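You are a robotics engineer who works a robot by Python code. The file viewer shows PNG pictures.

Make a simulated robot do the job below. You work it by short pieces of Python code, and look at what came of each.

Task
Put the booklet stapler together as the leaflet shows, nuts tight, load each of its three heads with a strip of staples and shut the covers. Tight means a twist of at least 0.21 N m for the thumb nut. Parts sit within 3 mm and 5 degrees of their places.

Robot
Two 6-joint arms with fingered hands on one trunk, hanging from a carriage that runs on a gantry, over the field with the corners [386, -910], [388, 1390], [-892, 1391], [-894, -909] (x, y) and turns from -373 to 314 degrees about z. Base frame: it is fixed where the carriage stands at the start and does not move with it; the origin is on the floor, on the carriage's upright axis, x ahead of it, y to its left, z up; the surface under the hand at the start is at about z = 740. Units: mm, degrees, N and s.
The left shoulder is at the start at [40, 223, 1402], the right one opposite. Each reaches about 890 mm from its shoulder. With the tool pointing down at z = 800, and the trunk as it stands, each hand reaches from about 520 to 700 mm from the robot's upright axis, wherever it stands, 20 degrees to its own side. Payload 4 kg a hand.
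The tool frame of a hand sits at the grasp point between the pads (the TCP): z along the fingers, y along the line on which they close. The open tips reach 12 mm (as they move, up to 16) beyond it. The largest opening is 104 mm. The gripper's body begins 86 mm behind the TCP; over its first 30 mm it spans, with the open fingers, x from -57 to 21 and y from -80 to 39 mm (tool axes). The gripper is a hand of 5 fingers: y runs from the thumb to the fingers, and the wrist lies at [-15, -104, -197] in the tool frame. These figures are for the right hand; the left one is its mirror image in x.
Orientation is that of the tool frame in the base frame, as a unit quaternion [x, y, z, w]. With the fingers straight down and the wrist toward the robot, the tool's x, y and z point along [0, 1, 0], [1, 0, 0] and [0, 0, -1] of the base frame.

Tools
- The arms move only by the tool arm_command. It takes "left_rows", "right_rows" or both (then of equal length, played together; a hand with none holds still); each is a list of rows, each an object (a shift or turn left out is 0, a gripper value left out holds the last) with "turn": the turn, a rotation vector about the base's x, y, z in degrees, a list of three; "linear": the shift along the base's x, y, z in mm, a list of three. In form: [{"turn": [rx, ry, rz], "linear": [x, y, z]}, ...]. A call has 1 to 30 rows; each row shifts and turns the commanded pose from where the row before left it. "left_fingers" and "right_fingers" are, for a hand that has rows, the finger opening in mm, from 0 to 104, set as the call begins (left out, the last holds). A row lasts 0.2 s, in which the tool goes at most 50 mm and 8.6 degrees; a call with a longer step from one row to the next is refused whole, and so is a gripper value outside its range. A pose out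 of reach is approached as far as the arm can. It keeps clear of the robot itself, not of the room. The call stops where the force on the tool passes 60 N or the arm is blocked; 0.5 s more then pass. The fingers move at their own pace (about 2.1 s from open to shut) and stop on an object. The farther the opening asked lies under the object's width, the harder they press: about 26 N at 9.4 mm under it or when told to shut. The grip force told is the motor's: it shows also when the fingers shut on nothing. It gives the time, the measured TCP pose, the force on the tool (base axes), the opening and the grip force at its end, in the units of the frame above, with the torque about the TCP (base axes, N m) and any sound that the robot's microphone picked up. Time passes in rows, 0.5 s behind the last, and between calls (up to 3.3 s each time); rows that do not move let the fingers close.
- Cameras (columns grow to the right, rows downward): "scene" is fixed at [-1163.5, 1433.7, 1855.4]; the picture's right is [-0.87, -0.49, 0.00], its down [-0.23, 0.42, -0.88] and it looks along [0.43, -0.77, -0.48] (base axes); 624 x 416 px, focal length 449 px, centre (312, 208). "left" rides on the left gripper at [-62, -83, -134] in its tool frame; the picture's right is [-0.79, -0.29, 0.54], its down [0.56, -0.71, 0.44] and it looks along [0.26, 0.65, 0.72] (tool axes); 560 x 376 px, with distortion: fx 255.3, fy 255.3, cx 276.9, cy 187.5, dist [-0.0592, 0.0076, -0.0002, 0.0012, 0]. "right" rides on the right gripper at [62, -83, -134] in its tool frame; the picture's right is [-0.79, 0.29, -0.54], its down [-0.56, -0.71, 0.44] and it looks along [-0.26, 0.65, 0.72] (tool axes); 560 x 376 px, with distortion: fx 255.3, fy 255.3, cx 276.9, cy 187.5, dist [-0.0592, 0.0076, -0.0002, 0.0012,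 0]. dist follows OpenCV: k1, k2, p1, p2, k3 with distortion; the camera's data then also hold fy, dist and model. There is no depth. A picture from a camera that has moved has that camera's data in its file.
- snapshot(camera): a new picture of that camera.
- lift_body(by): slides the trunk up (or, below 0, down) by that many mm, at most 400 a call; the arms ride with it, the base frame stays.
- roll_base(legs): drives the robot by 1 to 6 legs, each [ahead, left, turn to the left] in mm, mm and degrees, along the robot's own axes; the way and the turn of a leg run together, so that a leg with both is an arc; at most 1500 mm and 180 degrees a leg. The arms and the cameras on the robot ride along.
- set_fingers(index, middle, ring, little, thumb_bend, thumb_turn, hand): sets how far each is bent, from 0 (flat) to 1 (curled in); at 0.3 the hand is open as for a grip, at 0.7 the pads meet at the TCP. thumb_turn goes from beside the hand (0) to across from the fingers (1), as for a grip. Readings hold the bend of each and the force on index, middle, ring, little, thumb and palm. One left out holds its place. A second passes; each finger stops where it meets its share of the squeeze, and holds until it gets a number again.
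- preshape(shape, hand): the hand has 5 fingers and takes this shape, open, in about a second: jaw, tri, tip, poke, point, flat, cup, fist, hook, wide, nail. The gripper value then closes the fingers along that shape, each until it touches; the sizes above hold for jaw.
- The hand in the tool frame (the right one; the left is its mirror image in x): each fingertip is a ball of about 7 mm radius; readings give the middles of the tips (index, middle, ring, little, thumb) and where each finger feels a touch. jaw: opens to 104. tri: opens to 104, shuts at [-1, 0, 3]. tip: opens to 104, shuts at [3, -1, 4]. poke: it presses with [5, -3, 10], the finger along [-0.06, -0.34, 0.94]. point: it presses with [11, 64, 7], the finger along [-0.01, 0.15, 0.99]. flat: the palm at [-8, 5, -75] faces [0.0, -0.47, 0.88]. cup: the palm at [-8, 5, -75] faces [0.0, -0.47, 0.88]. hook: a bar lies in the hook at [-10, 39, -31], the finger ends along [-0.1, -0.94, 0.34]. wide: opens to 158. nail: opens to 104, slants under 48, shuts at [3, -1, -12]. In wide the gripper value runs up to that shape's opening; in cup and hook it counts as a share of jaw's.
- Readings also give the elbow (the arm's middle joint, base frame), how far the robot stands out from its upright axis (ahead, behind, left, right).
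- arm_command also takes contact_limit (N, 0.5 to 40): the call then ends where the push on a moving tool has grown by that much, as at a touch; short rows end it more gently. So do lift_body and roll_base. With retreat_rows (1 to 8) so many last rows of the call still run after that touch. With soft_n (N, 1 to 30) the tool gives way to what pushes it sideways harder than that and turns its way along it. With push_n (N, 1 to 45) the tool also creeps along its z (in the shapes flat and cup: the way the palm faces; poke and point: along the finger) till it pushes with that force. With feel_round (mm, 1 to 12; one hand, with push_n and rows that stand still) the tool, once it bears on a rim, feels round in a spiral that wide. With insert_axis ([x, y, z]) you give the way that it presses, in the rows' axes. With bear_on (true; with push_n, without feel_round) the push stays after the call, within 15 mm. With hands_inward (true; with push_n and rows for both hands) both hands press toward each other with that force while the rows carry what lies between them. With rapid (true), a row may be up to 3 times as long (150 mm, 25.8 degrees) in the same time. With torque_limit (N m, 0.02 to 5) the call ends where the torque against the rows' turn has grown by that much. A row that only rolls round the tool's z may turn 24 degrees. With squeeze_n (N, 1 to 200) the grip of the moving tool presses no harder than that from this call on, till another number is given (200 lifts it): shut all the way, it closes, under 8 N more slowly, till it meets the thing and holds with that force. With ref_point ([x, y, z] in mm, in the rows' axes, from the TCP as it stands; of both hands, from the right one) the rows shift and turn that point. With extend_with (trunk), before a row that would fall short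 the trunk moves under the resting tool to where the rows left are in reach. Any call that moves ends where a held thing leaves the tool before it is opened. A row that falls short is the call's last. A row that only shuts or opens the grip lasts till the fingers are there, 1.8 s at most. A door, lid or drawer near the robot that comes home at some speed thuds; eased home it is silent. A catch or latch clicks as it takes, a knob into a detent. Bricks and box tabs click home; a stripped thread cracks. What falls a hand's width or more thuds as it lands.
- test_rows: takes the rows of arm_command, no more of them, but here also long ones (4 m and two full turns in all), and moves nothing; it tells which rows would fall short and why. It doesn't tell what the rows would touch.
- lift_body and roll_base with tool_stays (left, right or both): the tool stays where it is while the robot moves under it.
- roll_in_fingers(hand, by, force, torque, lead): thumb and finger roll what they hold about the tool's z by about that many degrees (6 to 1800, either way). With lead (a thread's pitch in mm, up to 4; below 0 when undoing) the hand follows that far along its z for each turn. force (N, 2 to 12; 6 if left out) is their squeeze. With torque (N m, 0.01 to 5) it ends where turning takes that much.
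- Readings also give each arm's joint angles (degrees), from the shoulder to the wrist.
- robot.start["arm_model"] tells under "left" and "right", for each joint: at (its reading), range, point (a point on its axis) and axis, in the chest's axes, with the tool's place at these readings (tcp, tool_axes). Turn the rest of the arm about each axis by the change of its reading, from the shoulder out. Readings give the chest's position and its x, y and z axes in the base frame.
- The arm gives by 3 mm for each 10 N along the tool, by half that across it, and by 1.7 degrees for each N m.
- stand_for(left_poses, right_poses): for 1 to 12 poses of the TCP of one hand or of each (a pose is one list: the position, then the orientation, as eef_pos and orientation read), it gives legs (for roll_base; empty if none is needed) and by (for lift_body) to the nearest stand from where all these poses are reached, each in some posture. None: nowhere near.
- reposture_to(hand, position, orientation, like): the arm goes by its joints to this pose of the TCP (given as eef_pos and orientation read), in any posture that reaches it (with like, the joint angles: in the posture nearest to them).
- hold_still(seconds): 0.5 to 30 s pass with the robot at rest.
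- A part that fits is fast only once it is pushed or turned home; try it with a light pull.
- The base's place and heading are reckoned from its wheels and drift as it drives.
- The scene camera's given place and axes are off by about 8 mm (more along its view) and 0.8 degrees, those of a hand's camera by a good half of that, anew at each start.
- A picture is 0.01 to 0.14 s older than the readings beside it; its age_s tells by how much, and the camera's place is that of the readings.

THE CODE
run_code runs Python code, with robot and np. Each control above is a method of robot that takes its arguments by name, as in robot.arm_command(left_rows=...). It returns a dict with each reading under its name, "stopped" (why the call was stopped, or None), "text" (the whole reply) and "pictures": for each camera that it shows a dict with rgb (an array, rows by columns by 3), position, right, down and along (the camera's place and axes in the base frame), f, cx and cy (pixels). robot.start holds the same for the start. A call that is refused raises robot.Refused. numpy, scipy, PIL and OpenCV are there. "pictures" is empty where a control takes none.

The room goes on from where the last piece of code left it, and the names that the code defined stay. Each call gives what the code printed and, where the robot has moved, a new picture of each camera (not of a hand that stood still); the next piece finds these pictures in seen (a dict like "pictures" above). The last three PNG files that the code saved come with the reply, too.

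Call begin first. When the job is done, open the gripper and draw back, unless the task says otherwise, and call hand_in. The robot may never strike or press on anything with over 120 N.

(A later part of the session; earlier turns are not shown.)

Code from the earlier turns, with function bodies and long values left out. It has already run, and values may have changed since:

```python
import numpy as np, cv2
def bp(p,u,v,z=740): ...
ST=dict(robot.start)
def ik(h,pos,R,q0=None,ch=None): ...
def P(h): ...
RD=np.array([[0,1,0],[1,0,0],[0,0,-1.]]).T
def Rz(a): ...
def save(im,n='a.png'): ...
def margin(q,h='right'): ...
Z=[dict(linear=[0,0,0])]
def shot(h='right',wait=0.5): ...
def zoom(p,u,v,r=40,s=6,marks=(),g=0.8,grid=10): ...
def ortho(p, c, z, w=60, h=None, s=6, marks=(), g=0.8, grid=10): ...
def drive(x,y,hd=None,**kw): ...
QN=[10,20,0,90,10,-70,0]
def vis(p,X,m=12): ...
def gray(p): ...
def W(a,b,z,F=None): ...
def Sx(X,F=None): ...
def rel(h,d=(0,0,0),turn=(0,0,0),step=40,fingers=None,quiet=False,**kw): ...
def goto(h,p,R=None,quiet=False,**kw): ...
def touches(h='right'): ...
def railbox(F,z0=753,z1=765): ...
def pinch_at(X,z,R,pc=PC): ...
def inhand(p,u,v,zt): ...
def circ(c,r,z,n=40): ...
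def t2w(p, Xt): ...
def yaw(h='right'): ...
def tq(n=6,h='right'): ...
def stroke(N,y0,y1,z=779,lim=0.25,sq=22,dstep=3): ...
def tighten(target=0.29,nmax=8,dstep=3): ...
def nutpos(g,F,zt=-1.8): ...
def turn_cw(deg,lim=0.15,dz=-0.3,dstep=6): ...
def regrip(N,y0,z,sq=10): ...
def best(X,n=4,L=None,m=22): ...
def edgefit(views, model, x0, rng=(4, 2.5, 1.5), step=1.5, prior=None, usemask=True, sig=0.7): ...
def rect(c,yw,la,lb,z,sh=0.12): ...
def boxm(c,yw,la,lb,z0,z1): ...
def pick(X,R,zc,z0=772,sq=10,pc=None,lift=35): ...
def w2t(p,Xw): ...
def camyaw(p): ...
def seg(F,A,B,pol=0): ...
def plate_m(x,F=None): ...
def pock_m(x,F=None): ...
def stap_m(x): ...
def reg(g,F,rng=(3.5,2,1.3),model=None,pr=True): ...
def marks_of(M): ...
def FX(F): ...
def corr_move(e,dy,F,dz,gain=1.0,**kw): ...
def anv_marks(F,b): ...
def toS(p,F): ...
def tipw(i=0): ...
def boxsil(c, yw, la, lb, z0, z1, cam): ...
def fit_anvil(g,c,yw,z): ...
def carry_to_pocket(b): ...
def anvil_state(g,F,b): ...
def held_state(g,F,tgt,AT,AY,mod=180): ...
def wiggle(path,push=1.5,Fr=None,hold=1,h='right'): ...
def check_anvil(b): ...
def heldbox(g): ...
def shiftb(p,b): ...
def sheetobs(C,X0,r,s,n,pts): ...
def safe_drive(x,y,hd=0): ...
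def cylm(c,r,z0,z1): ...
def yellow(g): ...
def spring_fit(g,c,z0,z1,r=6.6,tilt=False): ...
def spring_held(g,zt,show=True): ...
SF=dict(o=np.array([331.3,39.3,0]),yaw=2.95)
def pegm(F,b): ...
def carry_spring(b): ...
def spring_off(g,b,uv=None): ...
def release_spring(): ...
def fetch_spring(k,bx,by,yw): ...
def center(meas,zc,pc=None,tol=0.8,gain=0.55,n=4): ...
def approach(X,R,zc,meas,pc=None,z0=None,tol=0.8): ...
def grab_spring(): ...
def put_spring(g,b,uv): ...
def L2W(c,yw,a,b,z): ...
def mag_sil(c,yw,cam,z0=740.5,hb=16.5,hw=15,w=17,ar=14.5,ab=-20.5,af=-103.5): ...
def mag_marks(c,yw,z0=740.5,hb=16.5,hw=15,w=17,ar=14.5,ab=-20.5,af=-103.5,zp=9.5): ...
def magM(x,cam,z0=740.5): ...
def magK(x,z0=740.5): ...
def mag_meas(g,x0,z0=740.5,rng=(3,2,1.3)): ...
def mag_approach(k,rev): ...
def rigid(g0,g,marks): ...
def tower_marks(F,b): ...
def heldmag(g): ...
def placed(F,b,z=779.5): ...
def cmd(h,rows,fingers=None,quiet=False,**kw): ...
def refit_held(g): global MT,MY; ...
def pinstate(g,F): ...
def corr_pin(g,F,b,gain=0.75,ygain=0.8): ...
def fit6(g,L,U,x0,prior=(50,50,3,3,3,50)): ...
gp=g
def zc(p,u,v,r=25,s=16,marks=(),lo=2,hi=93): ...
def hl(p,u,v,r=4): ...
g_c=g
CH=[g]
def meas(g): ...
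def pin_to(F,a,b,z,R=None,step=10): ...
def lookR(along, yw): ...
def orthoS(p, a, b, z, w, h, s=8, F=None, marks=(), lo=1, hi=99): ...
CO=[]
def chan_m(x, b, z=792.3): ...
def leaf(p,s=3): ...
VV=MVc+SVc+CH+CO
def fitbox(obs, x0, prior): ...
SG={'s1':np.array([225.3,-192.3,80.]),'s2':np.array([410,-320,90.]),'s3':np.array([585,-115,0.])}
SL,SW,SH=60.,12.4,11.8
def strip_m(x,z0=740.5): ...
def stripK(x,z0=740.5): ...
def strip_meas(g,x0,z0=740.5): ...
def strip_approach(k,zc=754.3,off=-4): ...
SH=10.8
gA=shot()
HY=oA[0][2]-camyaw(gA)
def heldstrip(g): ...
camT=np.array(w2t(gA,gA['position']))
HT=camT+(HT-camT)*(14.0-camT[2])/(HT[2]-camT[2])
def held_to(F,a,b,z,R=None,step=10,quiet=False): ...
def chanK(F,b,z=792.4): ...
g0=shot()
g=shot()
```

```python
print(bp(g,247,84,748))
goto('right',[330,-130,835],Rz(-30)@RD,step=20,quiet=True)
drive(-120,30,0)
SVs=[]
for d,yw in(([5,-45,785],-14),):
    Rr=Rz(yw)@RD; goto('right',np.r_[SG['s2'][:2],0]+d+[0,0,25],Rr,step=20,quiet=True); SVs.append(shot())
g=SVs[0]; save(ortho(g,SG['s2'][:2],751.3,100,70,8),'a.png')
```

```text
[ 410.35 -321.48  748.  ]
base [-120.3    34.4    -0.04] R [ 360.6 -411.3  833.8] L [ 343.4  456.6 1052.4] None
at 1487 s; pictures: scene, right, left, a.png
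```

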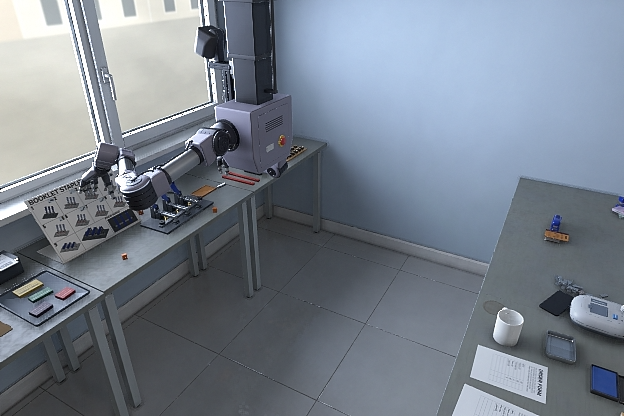

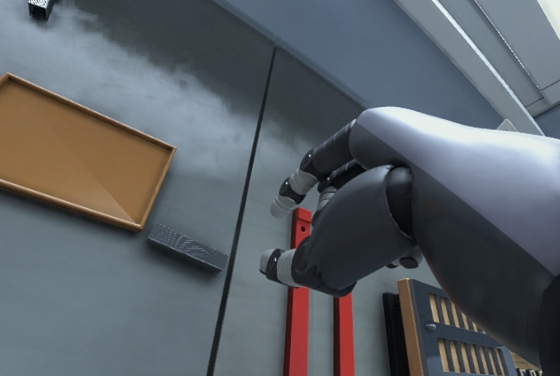

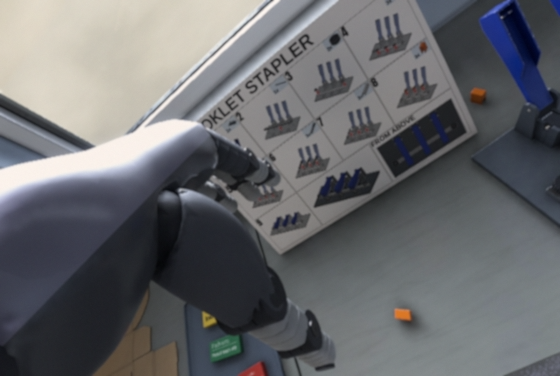

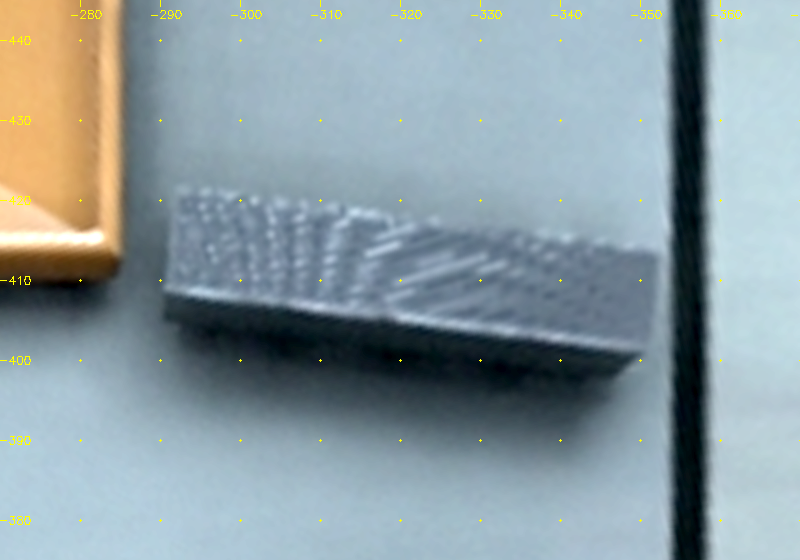

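```python
SG['s2']=np.array([411.5,-321.4,82.7]); cmd('right',Z*2,fingers=27,quiet=True)
g=strip_approach('s2',zc=754.0)
```

```text
(array([ 410.21, -321.2 ,   83.61]), 0.09, 27)
off [-0.9   1.57  0.15]
(array([ 409.3 , -320.97,   82.53]), 0.13, 23)
off [-0.64  0.38  0.58]
right t=1494.5 p=[ 409.2 -328.7  753.1] F=[-0.3, 0.2, -0.1] T=[0.04, -0.01, 0.02] gap=25.8 gf=0.1 ff=[0.1, 0.0, 0.0, 0.0, 0.1, 0.0] stop=None
at 1495 s; pictures: scene, right, a.png
```

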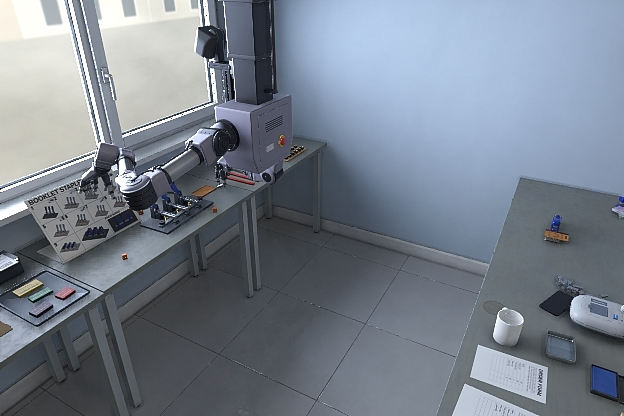

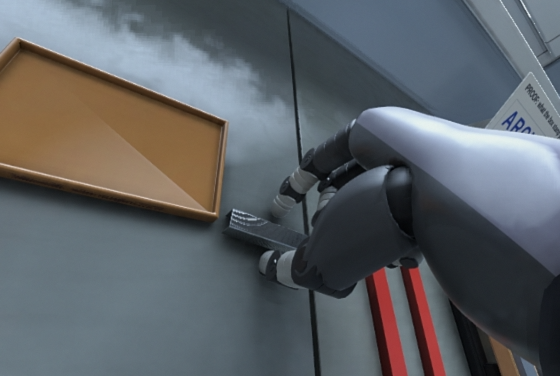

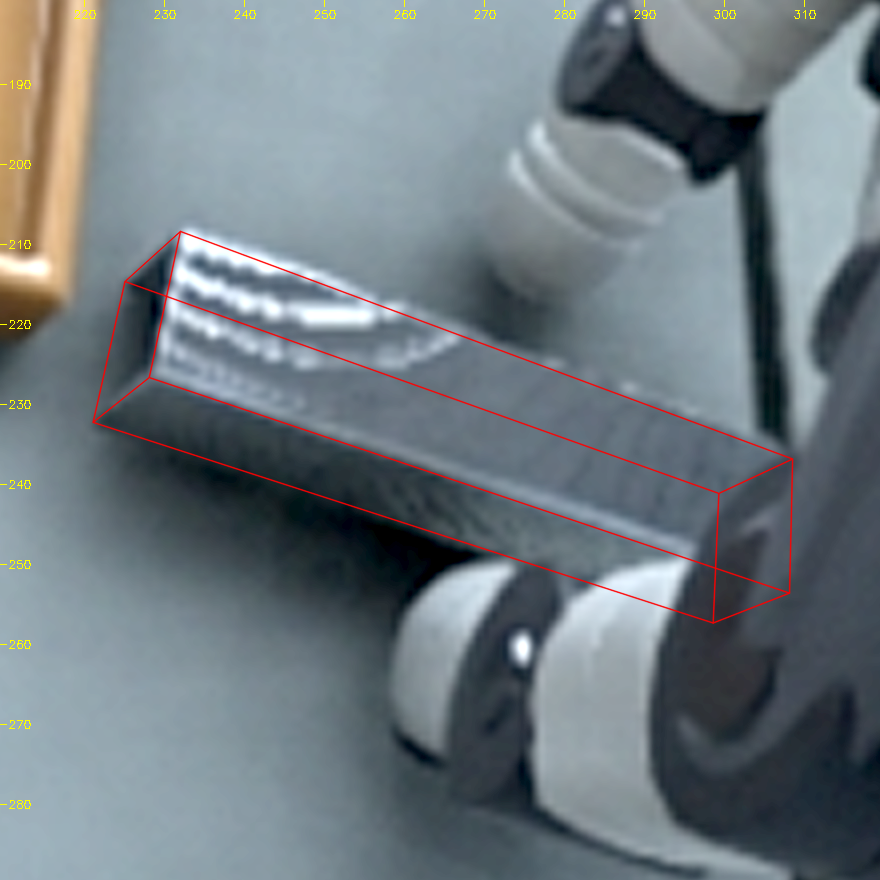

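```python
def strip_grab(k):
    global HT,HY,gA
    cmd('right',Z*10,fingers=0,squeeze_n=6); print(touches())
    gA=shot(); oA=strip_meas(gA,SG[k]); print(oA)
    HT=w2t(gA,np.r_[oA[0][:2],740.5]); HY=oA[0][2]-camyaw(gA); print(HT,HY,P('right')[2]-740.5)
    zt=(HT[2]+P('right')[2]-740.5)/2
    HT=camT+(HT-camT)*(zt-camT[2])/(HT[2]-camT[2]); print(HT)
    rel('right',[0,0,28],step=5)
    g=shot(); print(touches())
    save(np.hstack([zoom(gA,260,235,45,8,marks=heldstrip(gA),g=0.7),zoom(g,260,235,45,8,marks=heldstrip(g),g=0.7)]),'a.png')
strip_grab('s2')
```

```text
right t=1497.5 p=[ 409.2 -328.5  753.2] F=[0.4, 0.3, 0.3] T=[-0.04, -0.01, -0.01] gap=6.3 gf=5.9 ff=[6.6, 0.1, 0.0, 0.0, 6.7, 0.0] stop=None right joints allow a turn about the tool's z of: [120.0, -120.0]
[array([4.8, 5.7, 4.4]), array([ 1.6, -6.6,  2.5])]
(array([ 410.87, -320.99,   87.89]), 0.14, 25)
[ 6.67 -1.61 13.44] 109.62605639671148 12.700000000000045
[ 6.82 -1.83 13.07]
right t=1499.5 p=[ 409.3 -328.3  781.6] F=[0.4, -0.4, 0.1] T=[-0.01, -0.01, -0.03] gap=6.4 gf=6.6 ff=[6.9, 0.0, 0.0, 0.0, 6.9, 0.1] stop=None right joints allow a turn about the tool's z of: [130.0, -130.0]
[array([5.2, 5.7, 4.4]), array([ 1.4, -6.9,  2.6])]
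at 1500 s; pictures: scene, right, a.png
```

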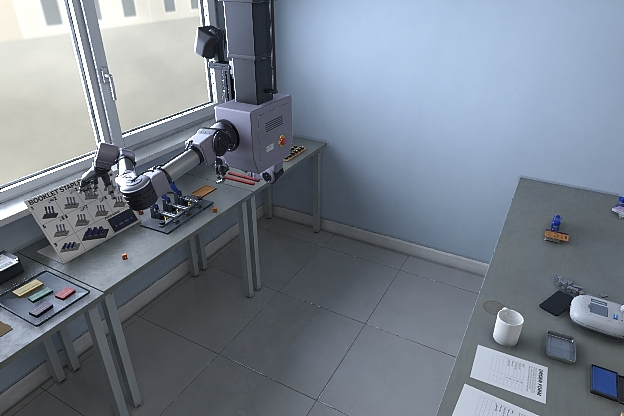

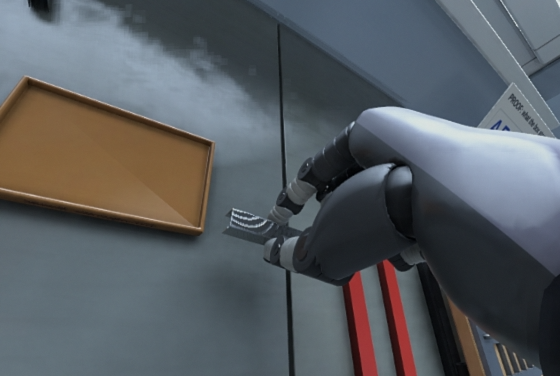

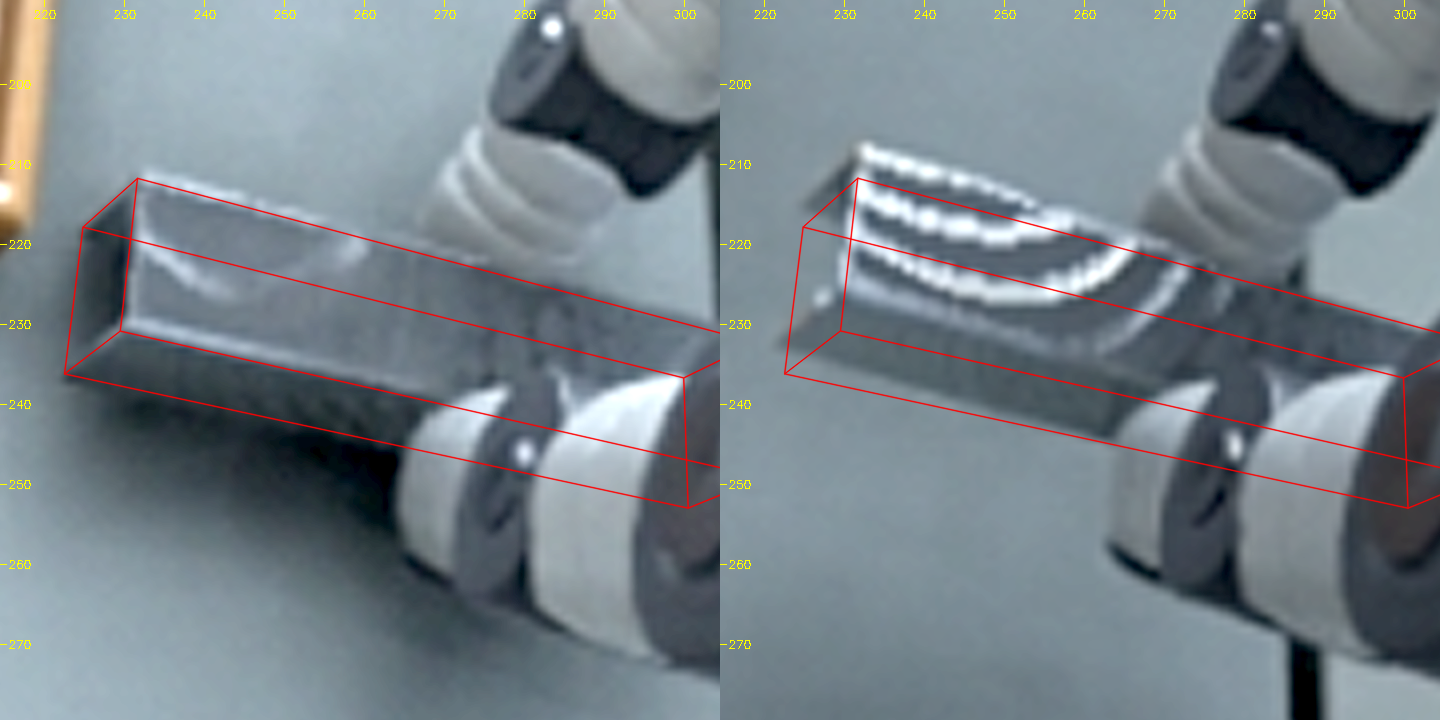

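```python
def refit_strip(g,show=False):
    global HT,HY
    c=t2w(g,HT); x0=[c[0],c[1],HY+camyaw(g)]
    def m(x):
        t=rect(x,x[2],SL,SW,c[2]+SH,0.05); b=rect(x,x[2],SL,SW,c[2],0.05)
        # rect order: rear end, far(-b) side, front end, near(+b) side
        return [t[0],t[1],b[3]]
    o=edgefit([g],m,x0,rng=(4,2,1.2),prior=[2,3,6],step=1); x=o[0]
    cn=np.array([x[0],x[1],c[2]]); print('refit',Rz(-x0[2])@(cn-c),round(x[2]-x0[2],2),o[1:]); HT=w2t(g,cn); HY=x[2]-camyaw(g)
g=shot(); refit_strip(g); im0=zoom(g,260,235,45,8,marks=heldstrip(g),g=0.7)
goto('right',[345,-320,838],Rz(-60)@RD,step=20,quiet=True)
drive(-151,403,0)
Rs=Rz(2.95-HY)@RD
held_to(SF,31.5,0,812,Rs,step=15,quiet=True)
held_to(SF,31.5,0,797,Rs,step=5)
g=shot(); print(Sx(t2w(g,HT),SF),HY+camyaw(g))
save(np.hstack([im0,zoom(g,245,228,45,8,marks=heldstrip(g)+chanK(SF,0),g=0.6)]),'a.png'); save(zc(g,240,232,38,12),'b.png')
```

```text
refit [ 0.55 -0.22  0.  ] -3.1 (0.09, 36)
base [-150.7   402.     -0.29] R [313.8  47.5 837.7] L [ 315.4  822.7 1052.5] None 
right t=1511.6 p=[355.3  41.2 810. ] F=[0.3, 0.7, -0.2] T=[0.01, 0.0, 0.01] gap=6.4 gf=5.9 ff=[6.2, 0.0, 0.0, 0.0, 6.3, 0.1] stop=None err [ 0.17  0.3  -0.07] [ 0.33 -0.15  0.14] []
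[ 32.1    1.85 796.15] 3.100908671960198
at 1512 s; pictures: scene, right, left, a.png, b.png
```

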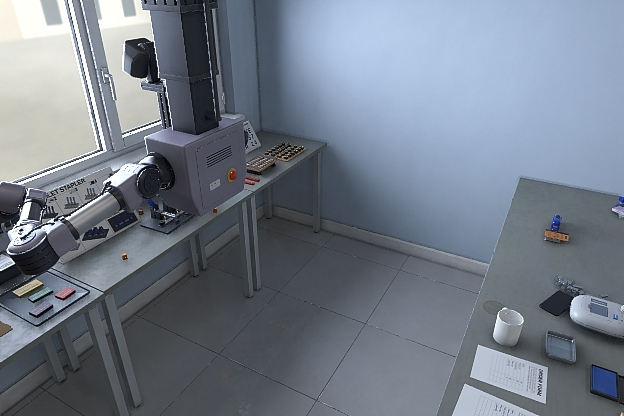

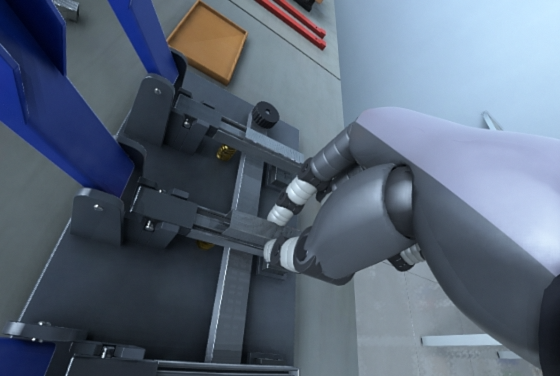

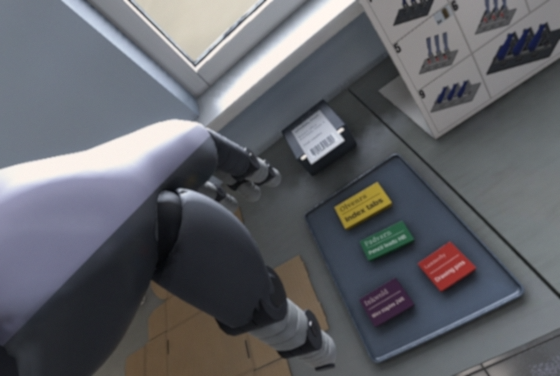

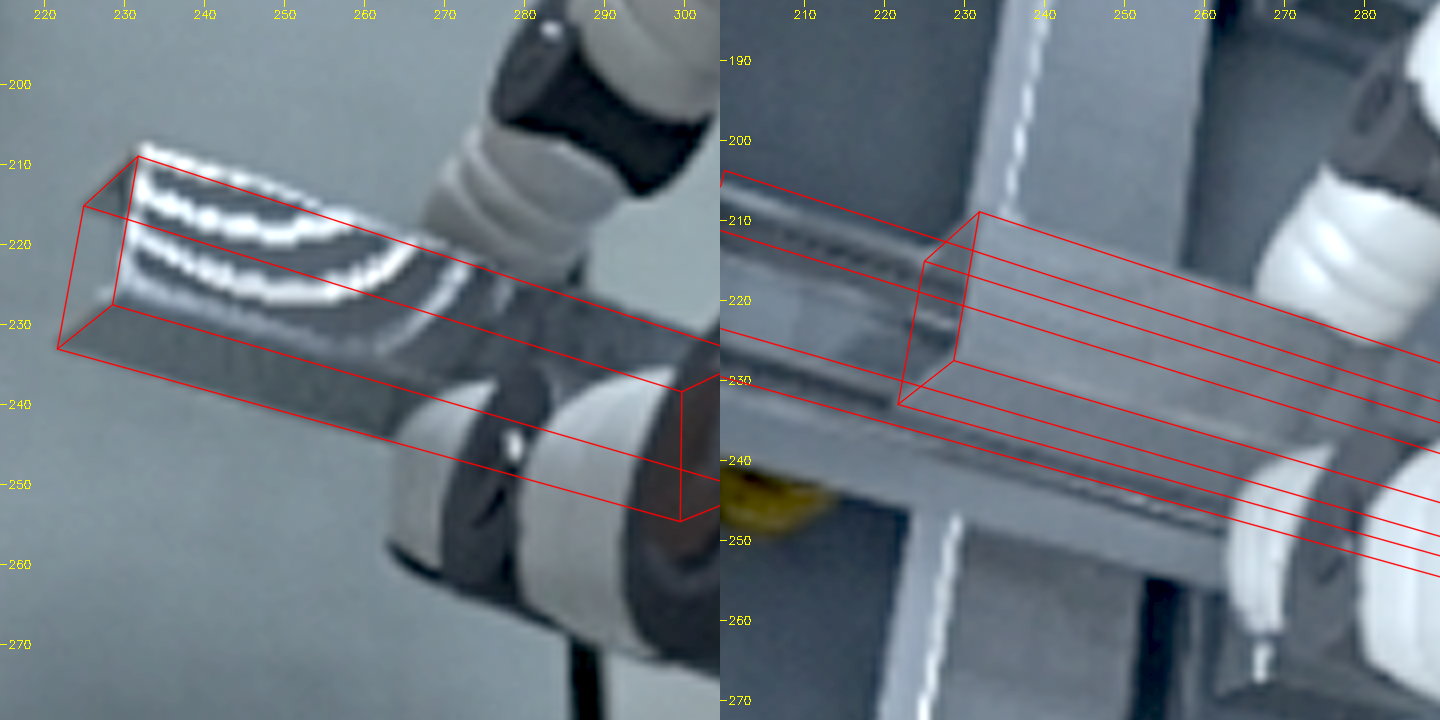

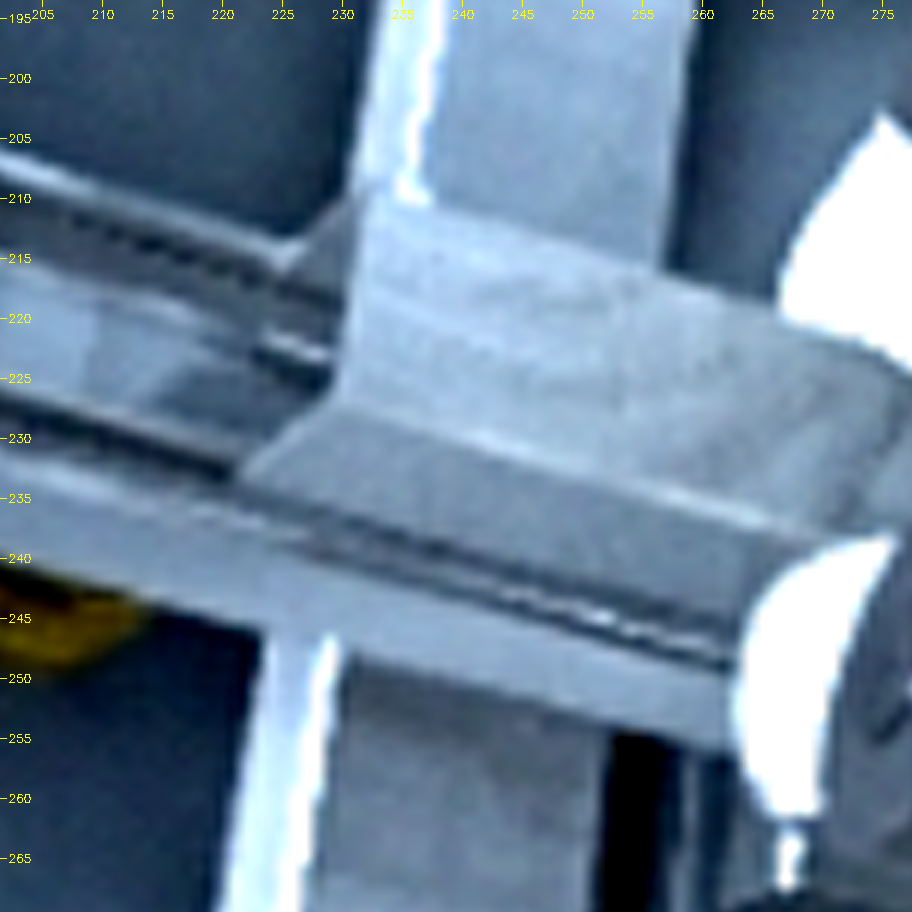

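```python
cmd('right',[dict(linear=[0,-0.25,-1.0])]*3+Z)
g=shot(); print(Sx(t2w(g,HT),SF),HY+camyaw(g))
save(zc(g,240,232,38,12),'a.png')
```

```text
right t=1512.9 p=[355.   41.8 807.6] F=[-0.2, -0.3, 0.0] T=[0.04, -0.03, 0.0] gap=6.4 gf=5.9 ff=[6.1, 0.1, 0.0, 0.0, 6.2, 0.0] stop=None right joints allow a turn about the tool's z of: [40.0, -220.0]
[ 30.95   0.95 793.98] 3.259115669385025
at 1513 s; pictures: scene, right, a.png
```

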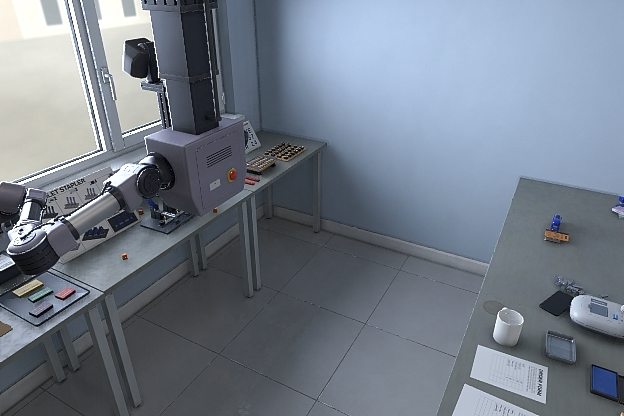

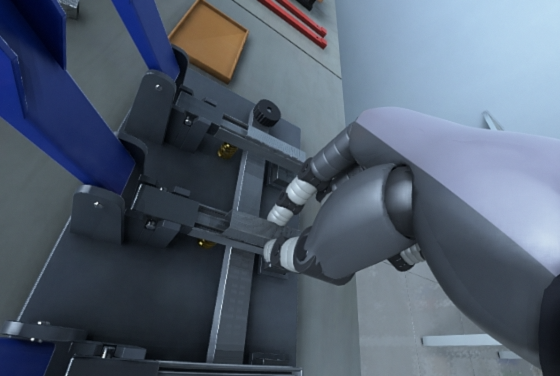

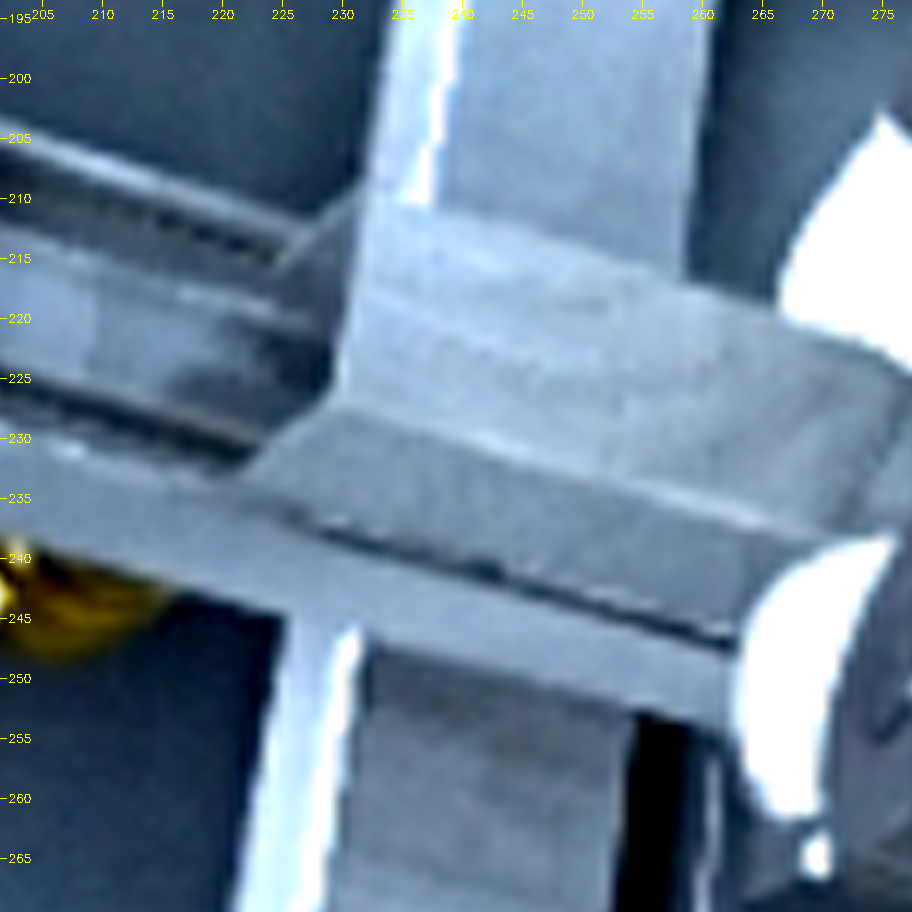

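```python
cmd('right',[dict(linear=[0.2,-0.6,0])]*2+Z)
g=shot(); print(Sx(t2w(g,HT),SF),HY+camyaw(g))
save(zc(g,240,232,38,12),'a.png')
```

```text
right t=1514.1 p=[354.4  40.3 806.5] F=[0.4, -0.2, -1.0] T=[0.0, 0.01, -0.02] gap=6.4 gf=6.2 ff=[6.2, 0.0, 0.0, 0.1, 6.2, 0.0] stop=None right joints allow a turn about the tool's z of: [40.0, -220.0]
[ 30.94  -1.42 793.54] 3.187522265127882
at 1515 s; pictures: scene, a.png
```

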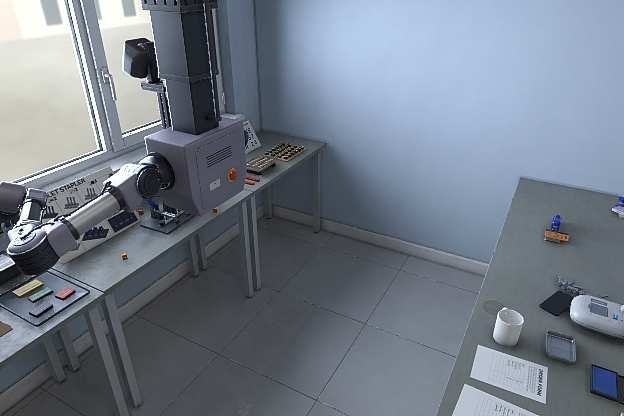

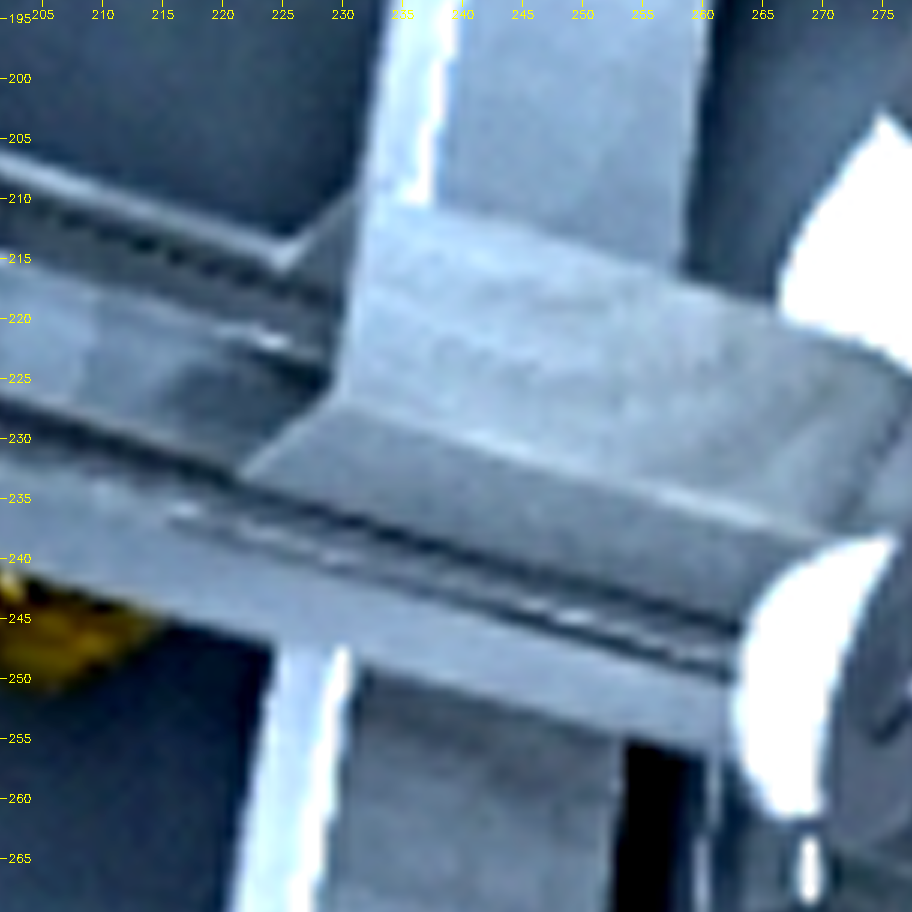

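```python
rel('right',[0,0.3,-9],step=0.7,contact_limit=1.2)
g=shot(); print(Sx(t2w(g,HT),SF),HY+camyaw(g),touches(),tq(2))
save(zc(g,240,232,38,12),'a.png')
```

```text
right t=1516.1 p=[356.7  39.6 804.3] F=[-0.8, 0.0, -0.5] T=[0.0, -0.02, -0.01] gap=6.4 gf=5.8 ff=[6.1, 0.1, 0.0, 0.1, 6.4, 0.0] stop=stopped in row 5 (right hand): the force on the tool changed by as much as was asked; the commanded pose now lies on the row's line, as far along as the tool got right joints allow a turn about the tool's z of: [40.0, -260.0] | stopped in row 5 (right hand): the force on the tool changed by as much as was asked; the commanded pose now lies on the row's line, as far along as the tool got
[ 32.49  -1.63 792.56] 3.143794094374414 [array([5.4, 4.8, 4.3]), array([ 0.8, -7. ,  2.7])] (array([-0.03,  0.  , -0.02]), array([-0.14,  0.17,  0.13]))
at 1518 s; pictures: scene, a.png
```

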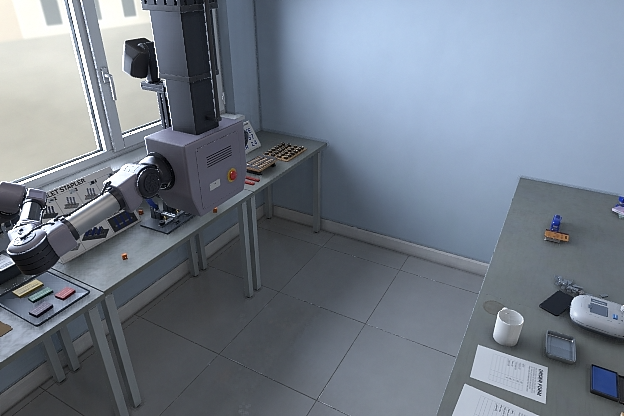

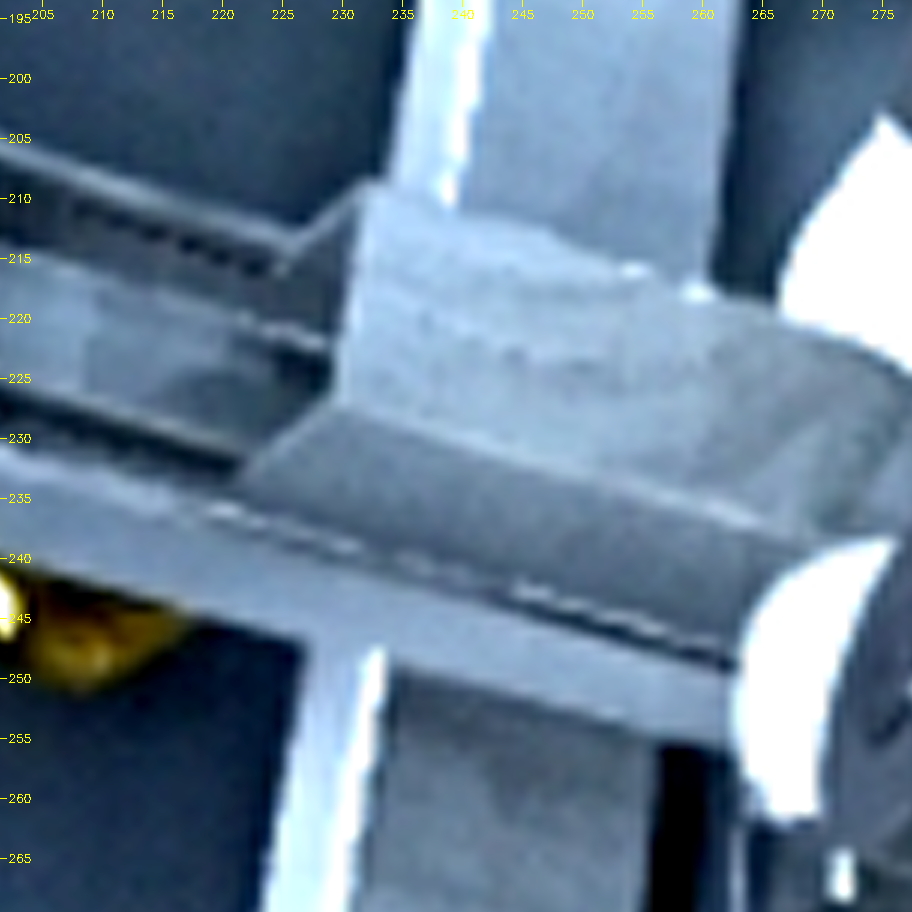

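```python
cmd('right',[dict(linear=[0,0.4,0])]*2+Z,quiet=True)
rel('right',[0,0,-8],step=0.7,contact_limit=1.3)
g=shot(); print(Sx(t2w(g,HT),SF),HY+camyaw(g),touches(),tq(2))
save(zc(g,240,232,38,12),'a.png')
```

```text
right t=1520.6 p=[355.3  39.8 800.9] F=[-0.9, -0.3, 0.3] T=[-0.02, -0.01, 0.01] gap=5.8 gf=6.5 ff=[6.3, 0.0, 0.1, 0.1, 6.4, 0.0] stop=stopped in row 8 (right hand): the force on the tool changed by as much as was asked; the commanded pose now lies on the row's line, as far along as the tool got right joints allow a turn about the tool's z of: [40.0, -260.0] | stopped in row 8 (right hand): the force on the tool changed by as much as was asked; the commanded pose now lies on the row's line, as far along as the tool got
[ 30.78  -0.53 787.67] 3.0637854605243007 [array([5.1, 6.1, 5.4]), array([ 0.5, -7.3,  3.9])] (array([-0.01,  0.01, -0.01]), array([-0.16,  0.33,  0.78]))
at 1522 s; pictures: scene, right, a.png
```

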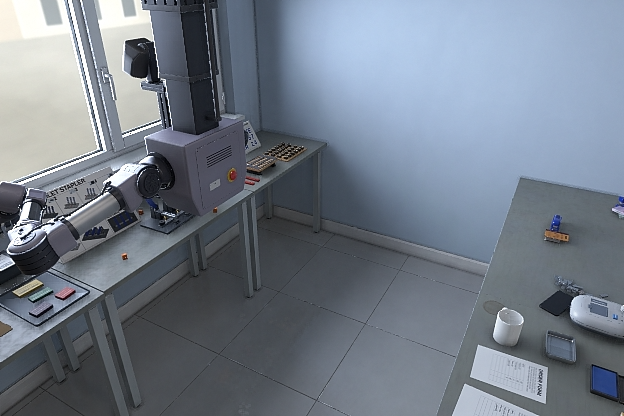

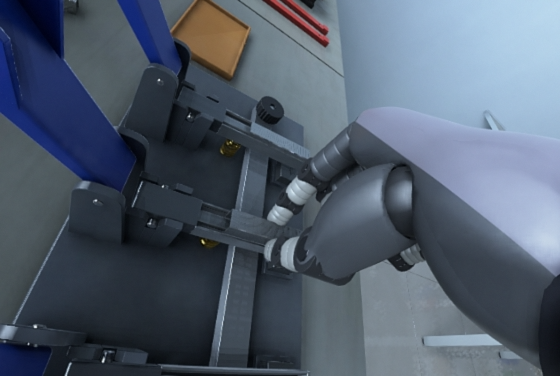

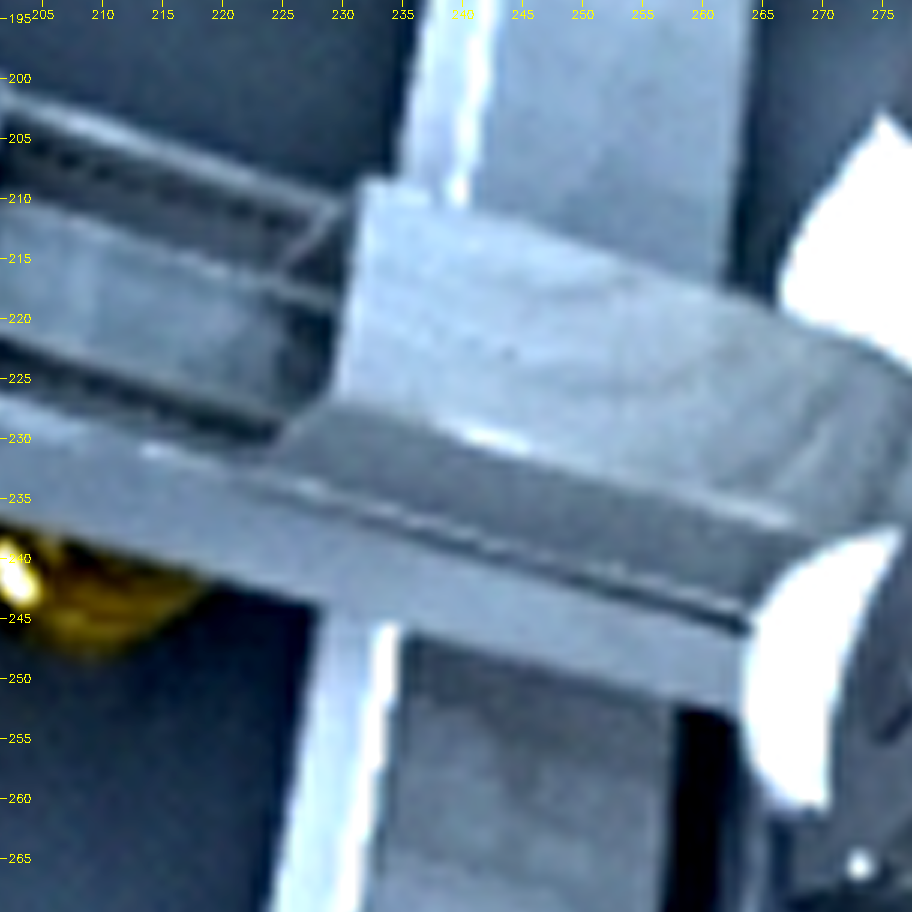

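```python
def strip_finish(b):
    rel('right',[0,0,1.0],step=0.8,quiet=True)
    rel('right',Rz(2.95)@[-9,0,0],step=0.6,contact_limit=1.3)
    g=shot(); s=Sx(t2w(g,HT),SF); print(s,tq(2))
    if s[0]>28.2:
        rel('right',Rz(2.95)@[-5,0,0],step=0.6,contact_limit=1.3); g=shot(); s=Sx(t2w(g,HT),SF); print(s,tq(2))
    cmd('right',[dict(linear=[0.2,0,-0.8])]*2+Z,quiet=True)
    cmd('right',Z*4,fingers=24)
    g0=shot()
    rel('right',[0,0,22],step=5,quiet=True)
    goto('right',W(-27,b-65,824,SF),Rz(-87)@RD,step=20)
    g=shot()
    save(zc(g0,240,232,45,10),'a.png'); save(orthoS(g,40,b,792.5,40,110,9),'b.png'); return g
g=strip_finish(0)
```

```text
right t=1525.4 p=[350.2  40.8 801.7] F=[0.7, -0.4, -0.3] T=[0.01, 0.0, 0.01] gap=5.8 gf=6.6 ff=[6.3, 0.1, 0.1, 0.0, 6.2, 0.1] stop=stopped in row 11 (right hand): the force on the tool changed by as much as was asked; the commanded pose now lies on the row's line, as far along as the tool got right joints allow a turn about the tool's z of: [40.0, -220.0] | stopped in row 11 (right hand): the force on the tool changed by as much as was asked; the commanded pose now lies on the row's line, as far along as the tool got
[ 25.89   1.2  788.32] (array([ 0.01,  0.03, -0.01]), array([0.76, 0.16, 0.33]))
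right t=1529.6 p=[349.9  40.5 800.4] F=[-0.6, -0.1, 0.2] T=[0.0, -0.03, 0.01] gap=23.4 gf=0.0 ff=[0.0, 0.1, 0.1, 0.1, 0.1, 0.0] stop=None right joints allow a turn about the tool's z of: [40.0, -220.0]
right t=1533.2 p=[306.4 -26.1 824.3] F=[0.5, 0.1, 0.0] T=[-0.01, 0.01, 0.0] gap=23.4 gf=0.2 ff=[0.0, 0.1, 0.0, 0.0, 0.1, 0.1] stop=None err [-1.28  0.9   0.3 ] [-0.35  0.22  0.09] []
at 1534 s; pictures: scene, right, a.png, b.png
```

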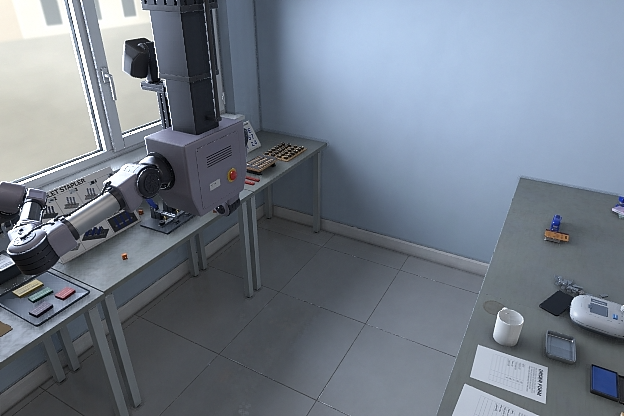

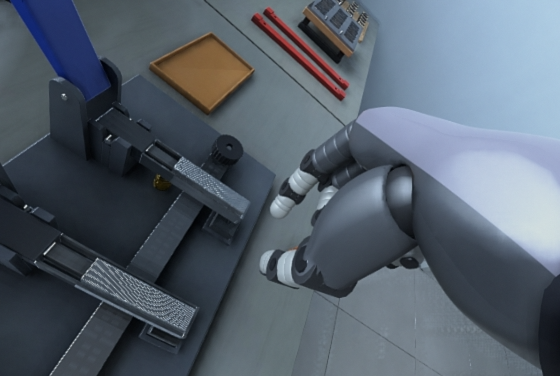

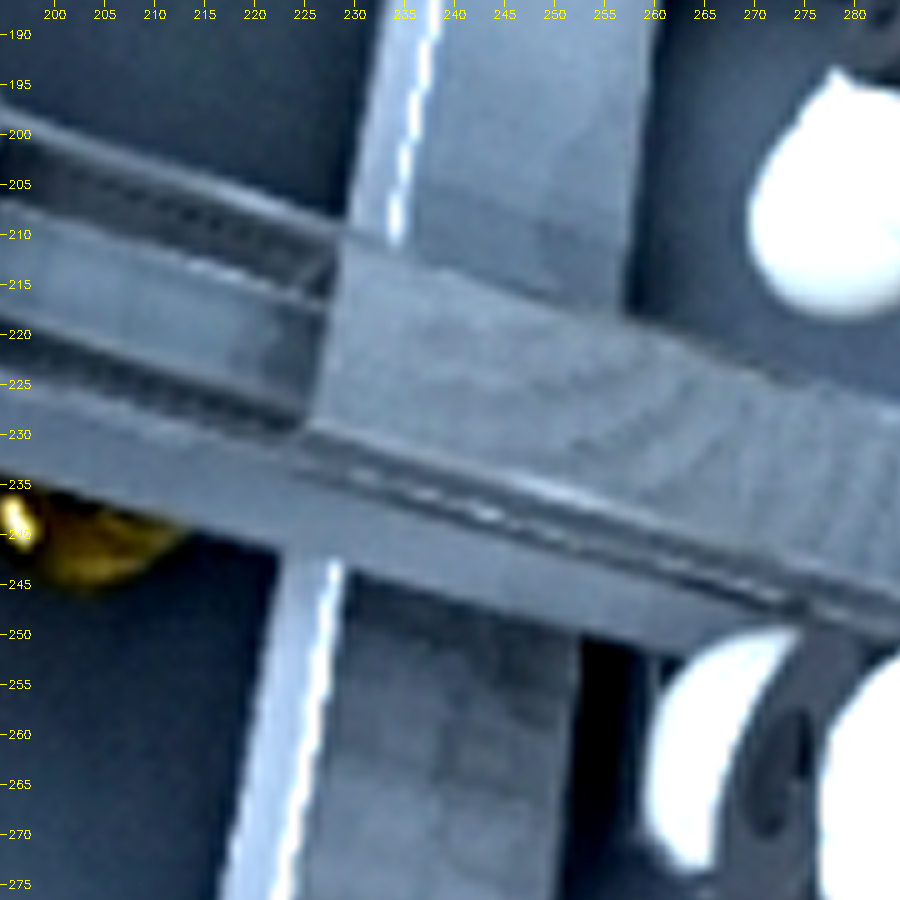

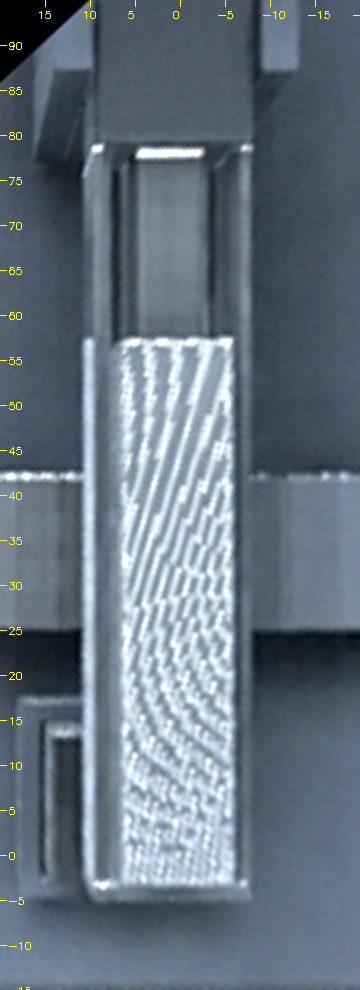

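```python
X=np.array([585,-115,748.])
c=[(np.linalg.norm(p['position']-X),i) for i,p in enumerate(VV+CH+SVs+[gp,g_c]) if vis(p,X)]; c.sort(); print(c[:8])
V2=VV+CH+SVs+[gp,g_c]
save(np.hstack([ortho(p,(600,-110),751.3,140,200,3,grid=20) for p in(VV[0],VV[15],CH[2])]),'a.png')
save(np.hstack([ortho(p,(620,0),740.5,500,400,1.3,grid=50) for p in(CO[0],SVs[0])]),'b.png')
```

```text
[(np.float64(339.8689116736534), 5), (np.float64(357.50028550052116), 27), (np.float64(357.50028550052116), 35), (np.float64(369.48748783576616), 0), (np.float64(371.3559143659213), 15), (np.float64(372.84729455510177), 25), (np.float64(372.84729455510177), 33), (np.float64(374.09797243246504), 24)]
at 1534 s; pictures: a.png, b.png
```

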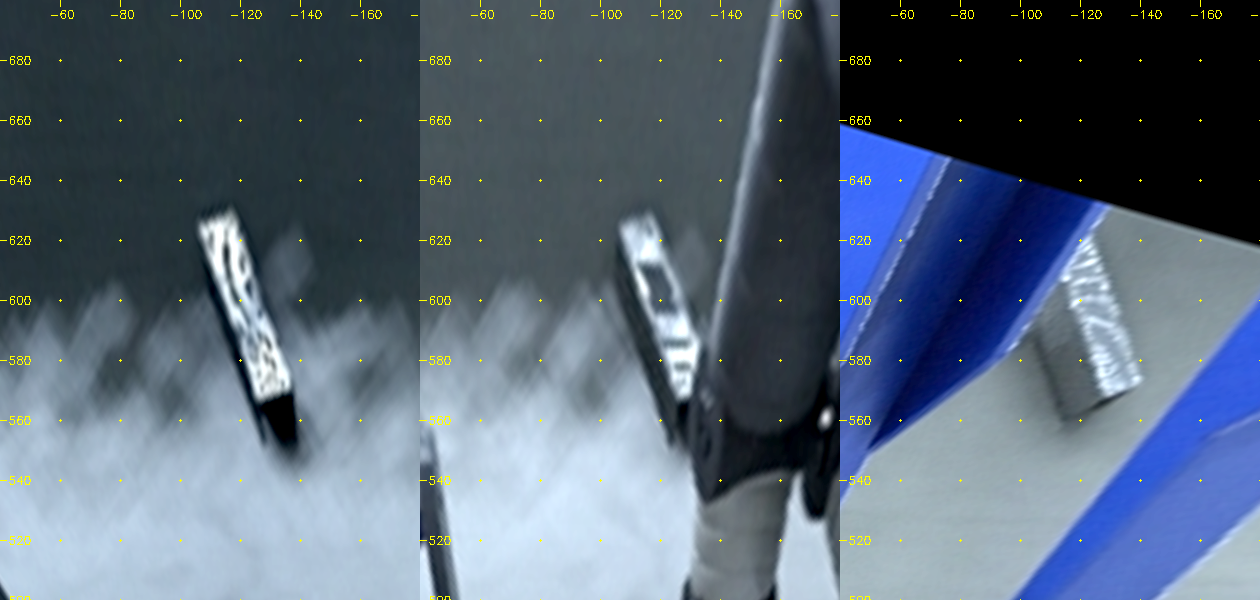

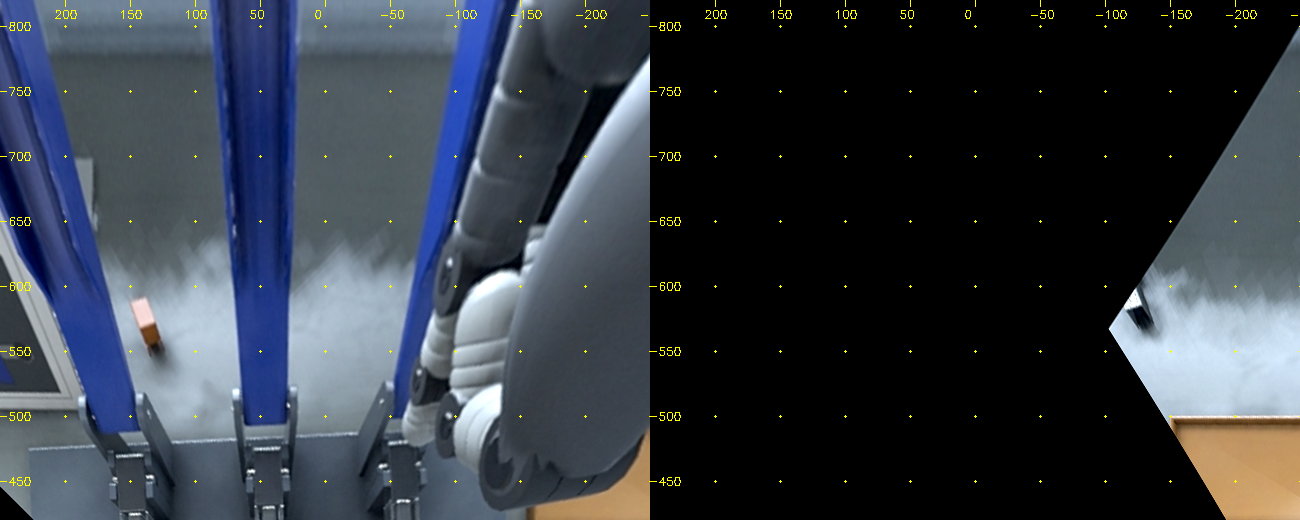

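```python
SG['s3']=np.array([598,-121.5,197.6]); R=Rz(93.1)@RD
print(ST['right_elbow'])
for bx,by in((0,200),(30,230),(60,230),(60,260),(30,270)):
    o=[ik('right',[598,-121,z],R,q0=QN,ch=(np.array([bx,by,1280.]),np.eye(3))) for z in(752,830)]
    print(bx,by,[(q.round().tolist(),round(e,1),round(margin(q))) for q,e in o])
```

```text
[-16.3, 131.5, 955.6]
0 200 [([55.0, 13.0, 0.0, 18.0, 43.0, -84.0, -112.0], np.float64(25.9), 3), ([57.0, 14.0, 0.0, 26.0, 43.0, -95.0, -106.0], np.float64(0.0), 11)]
30 230 [([53.0, 16.0, 0.0, 19.0, 44.0, -86.0, -115.0], np.float64(13.4), 4), ([46.0, 18.0, 0.0, 46.0, 49.0, -102.0, -101.0], np.float64(0.0), 8)]
60 230 [([43.0, 17.0, 0.0, 37.0, 48.0, -93.0, -109.0], np.float64(0.0), 17), ([37.0, 21.0, 0.0, 62.0, 54.0, -106.0, -94.0], np.float64(0.0), 4)]
60 260 [([52.0, 19.0, 0.0, 19.0, 46.0, -89.0, -118.0], np.float64(2.9), 4), ([39.0, 23.0, 0.0, 56.0, 55.0, -105.0, -98.0], np.float64(0.0), 5)]
30 270 [([53.0, 19.0, 0.0, 19.0, 45.0, -87.0, -117.0], np.float64(25.1), 4), ([54.0, 21.0, 0.0, 29.0, 47.0, -99.0, -110.0], np.float64(0.0), 11)]
at 1534 s; pictures: none, as the robot has not moved
```

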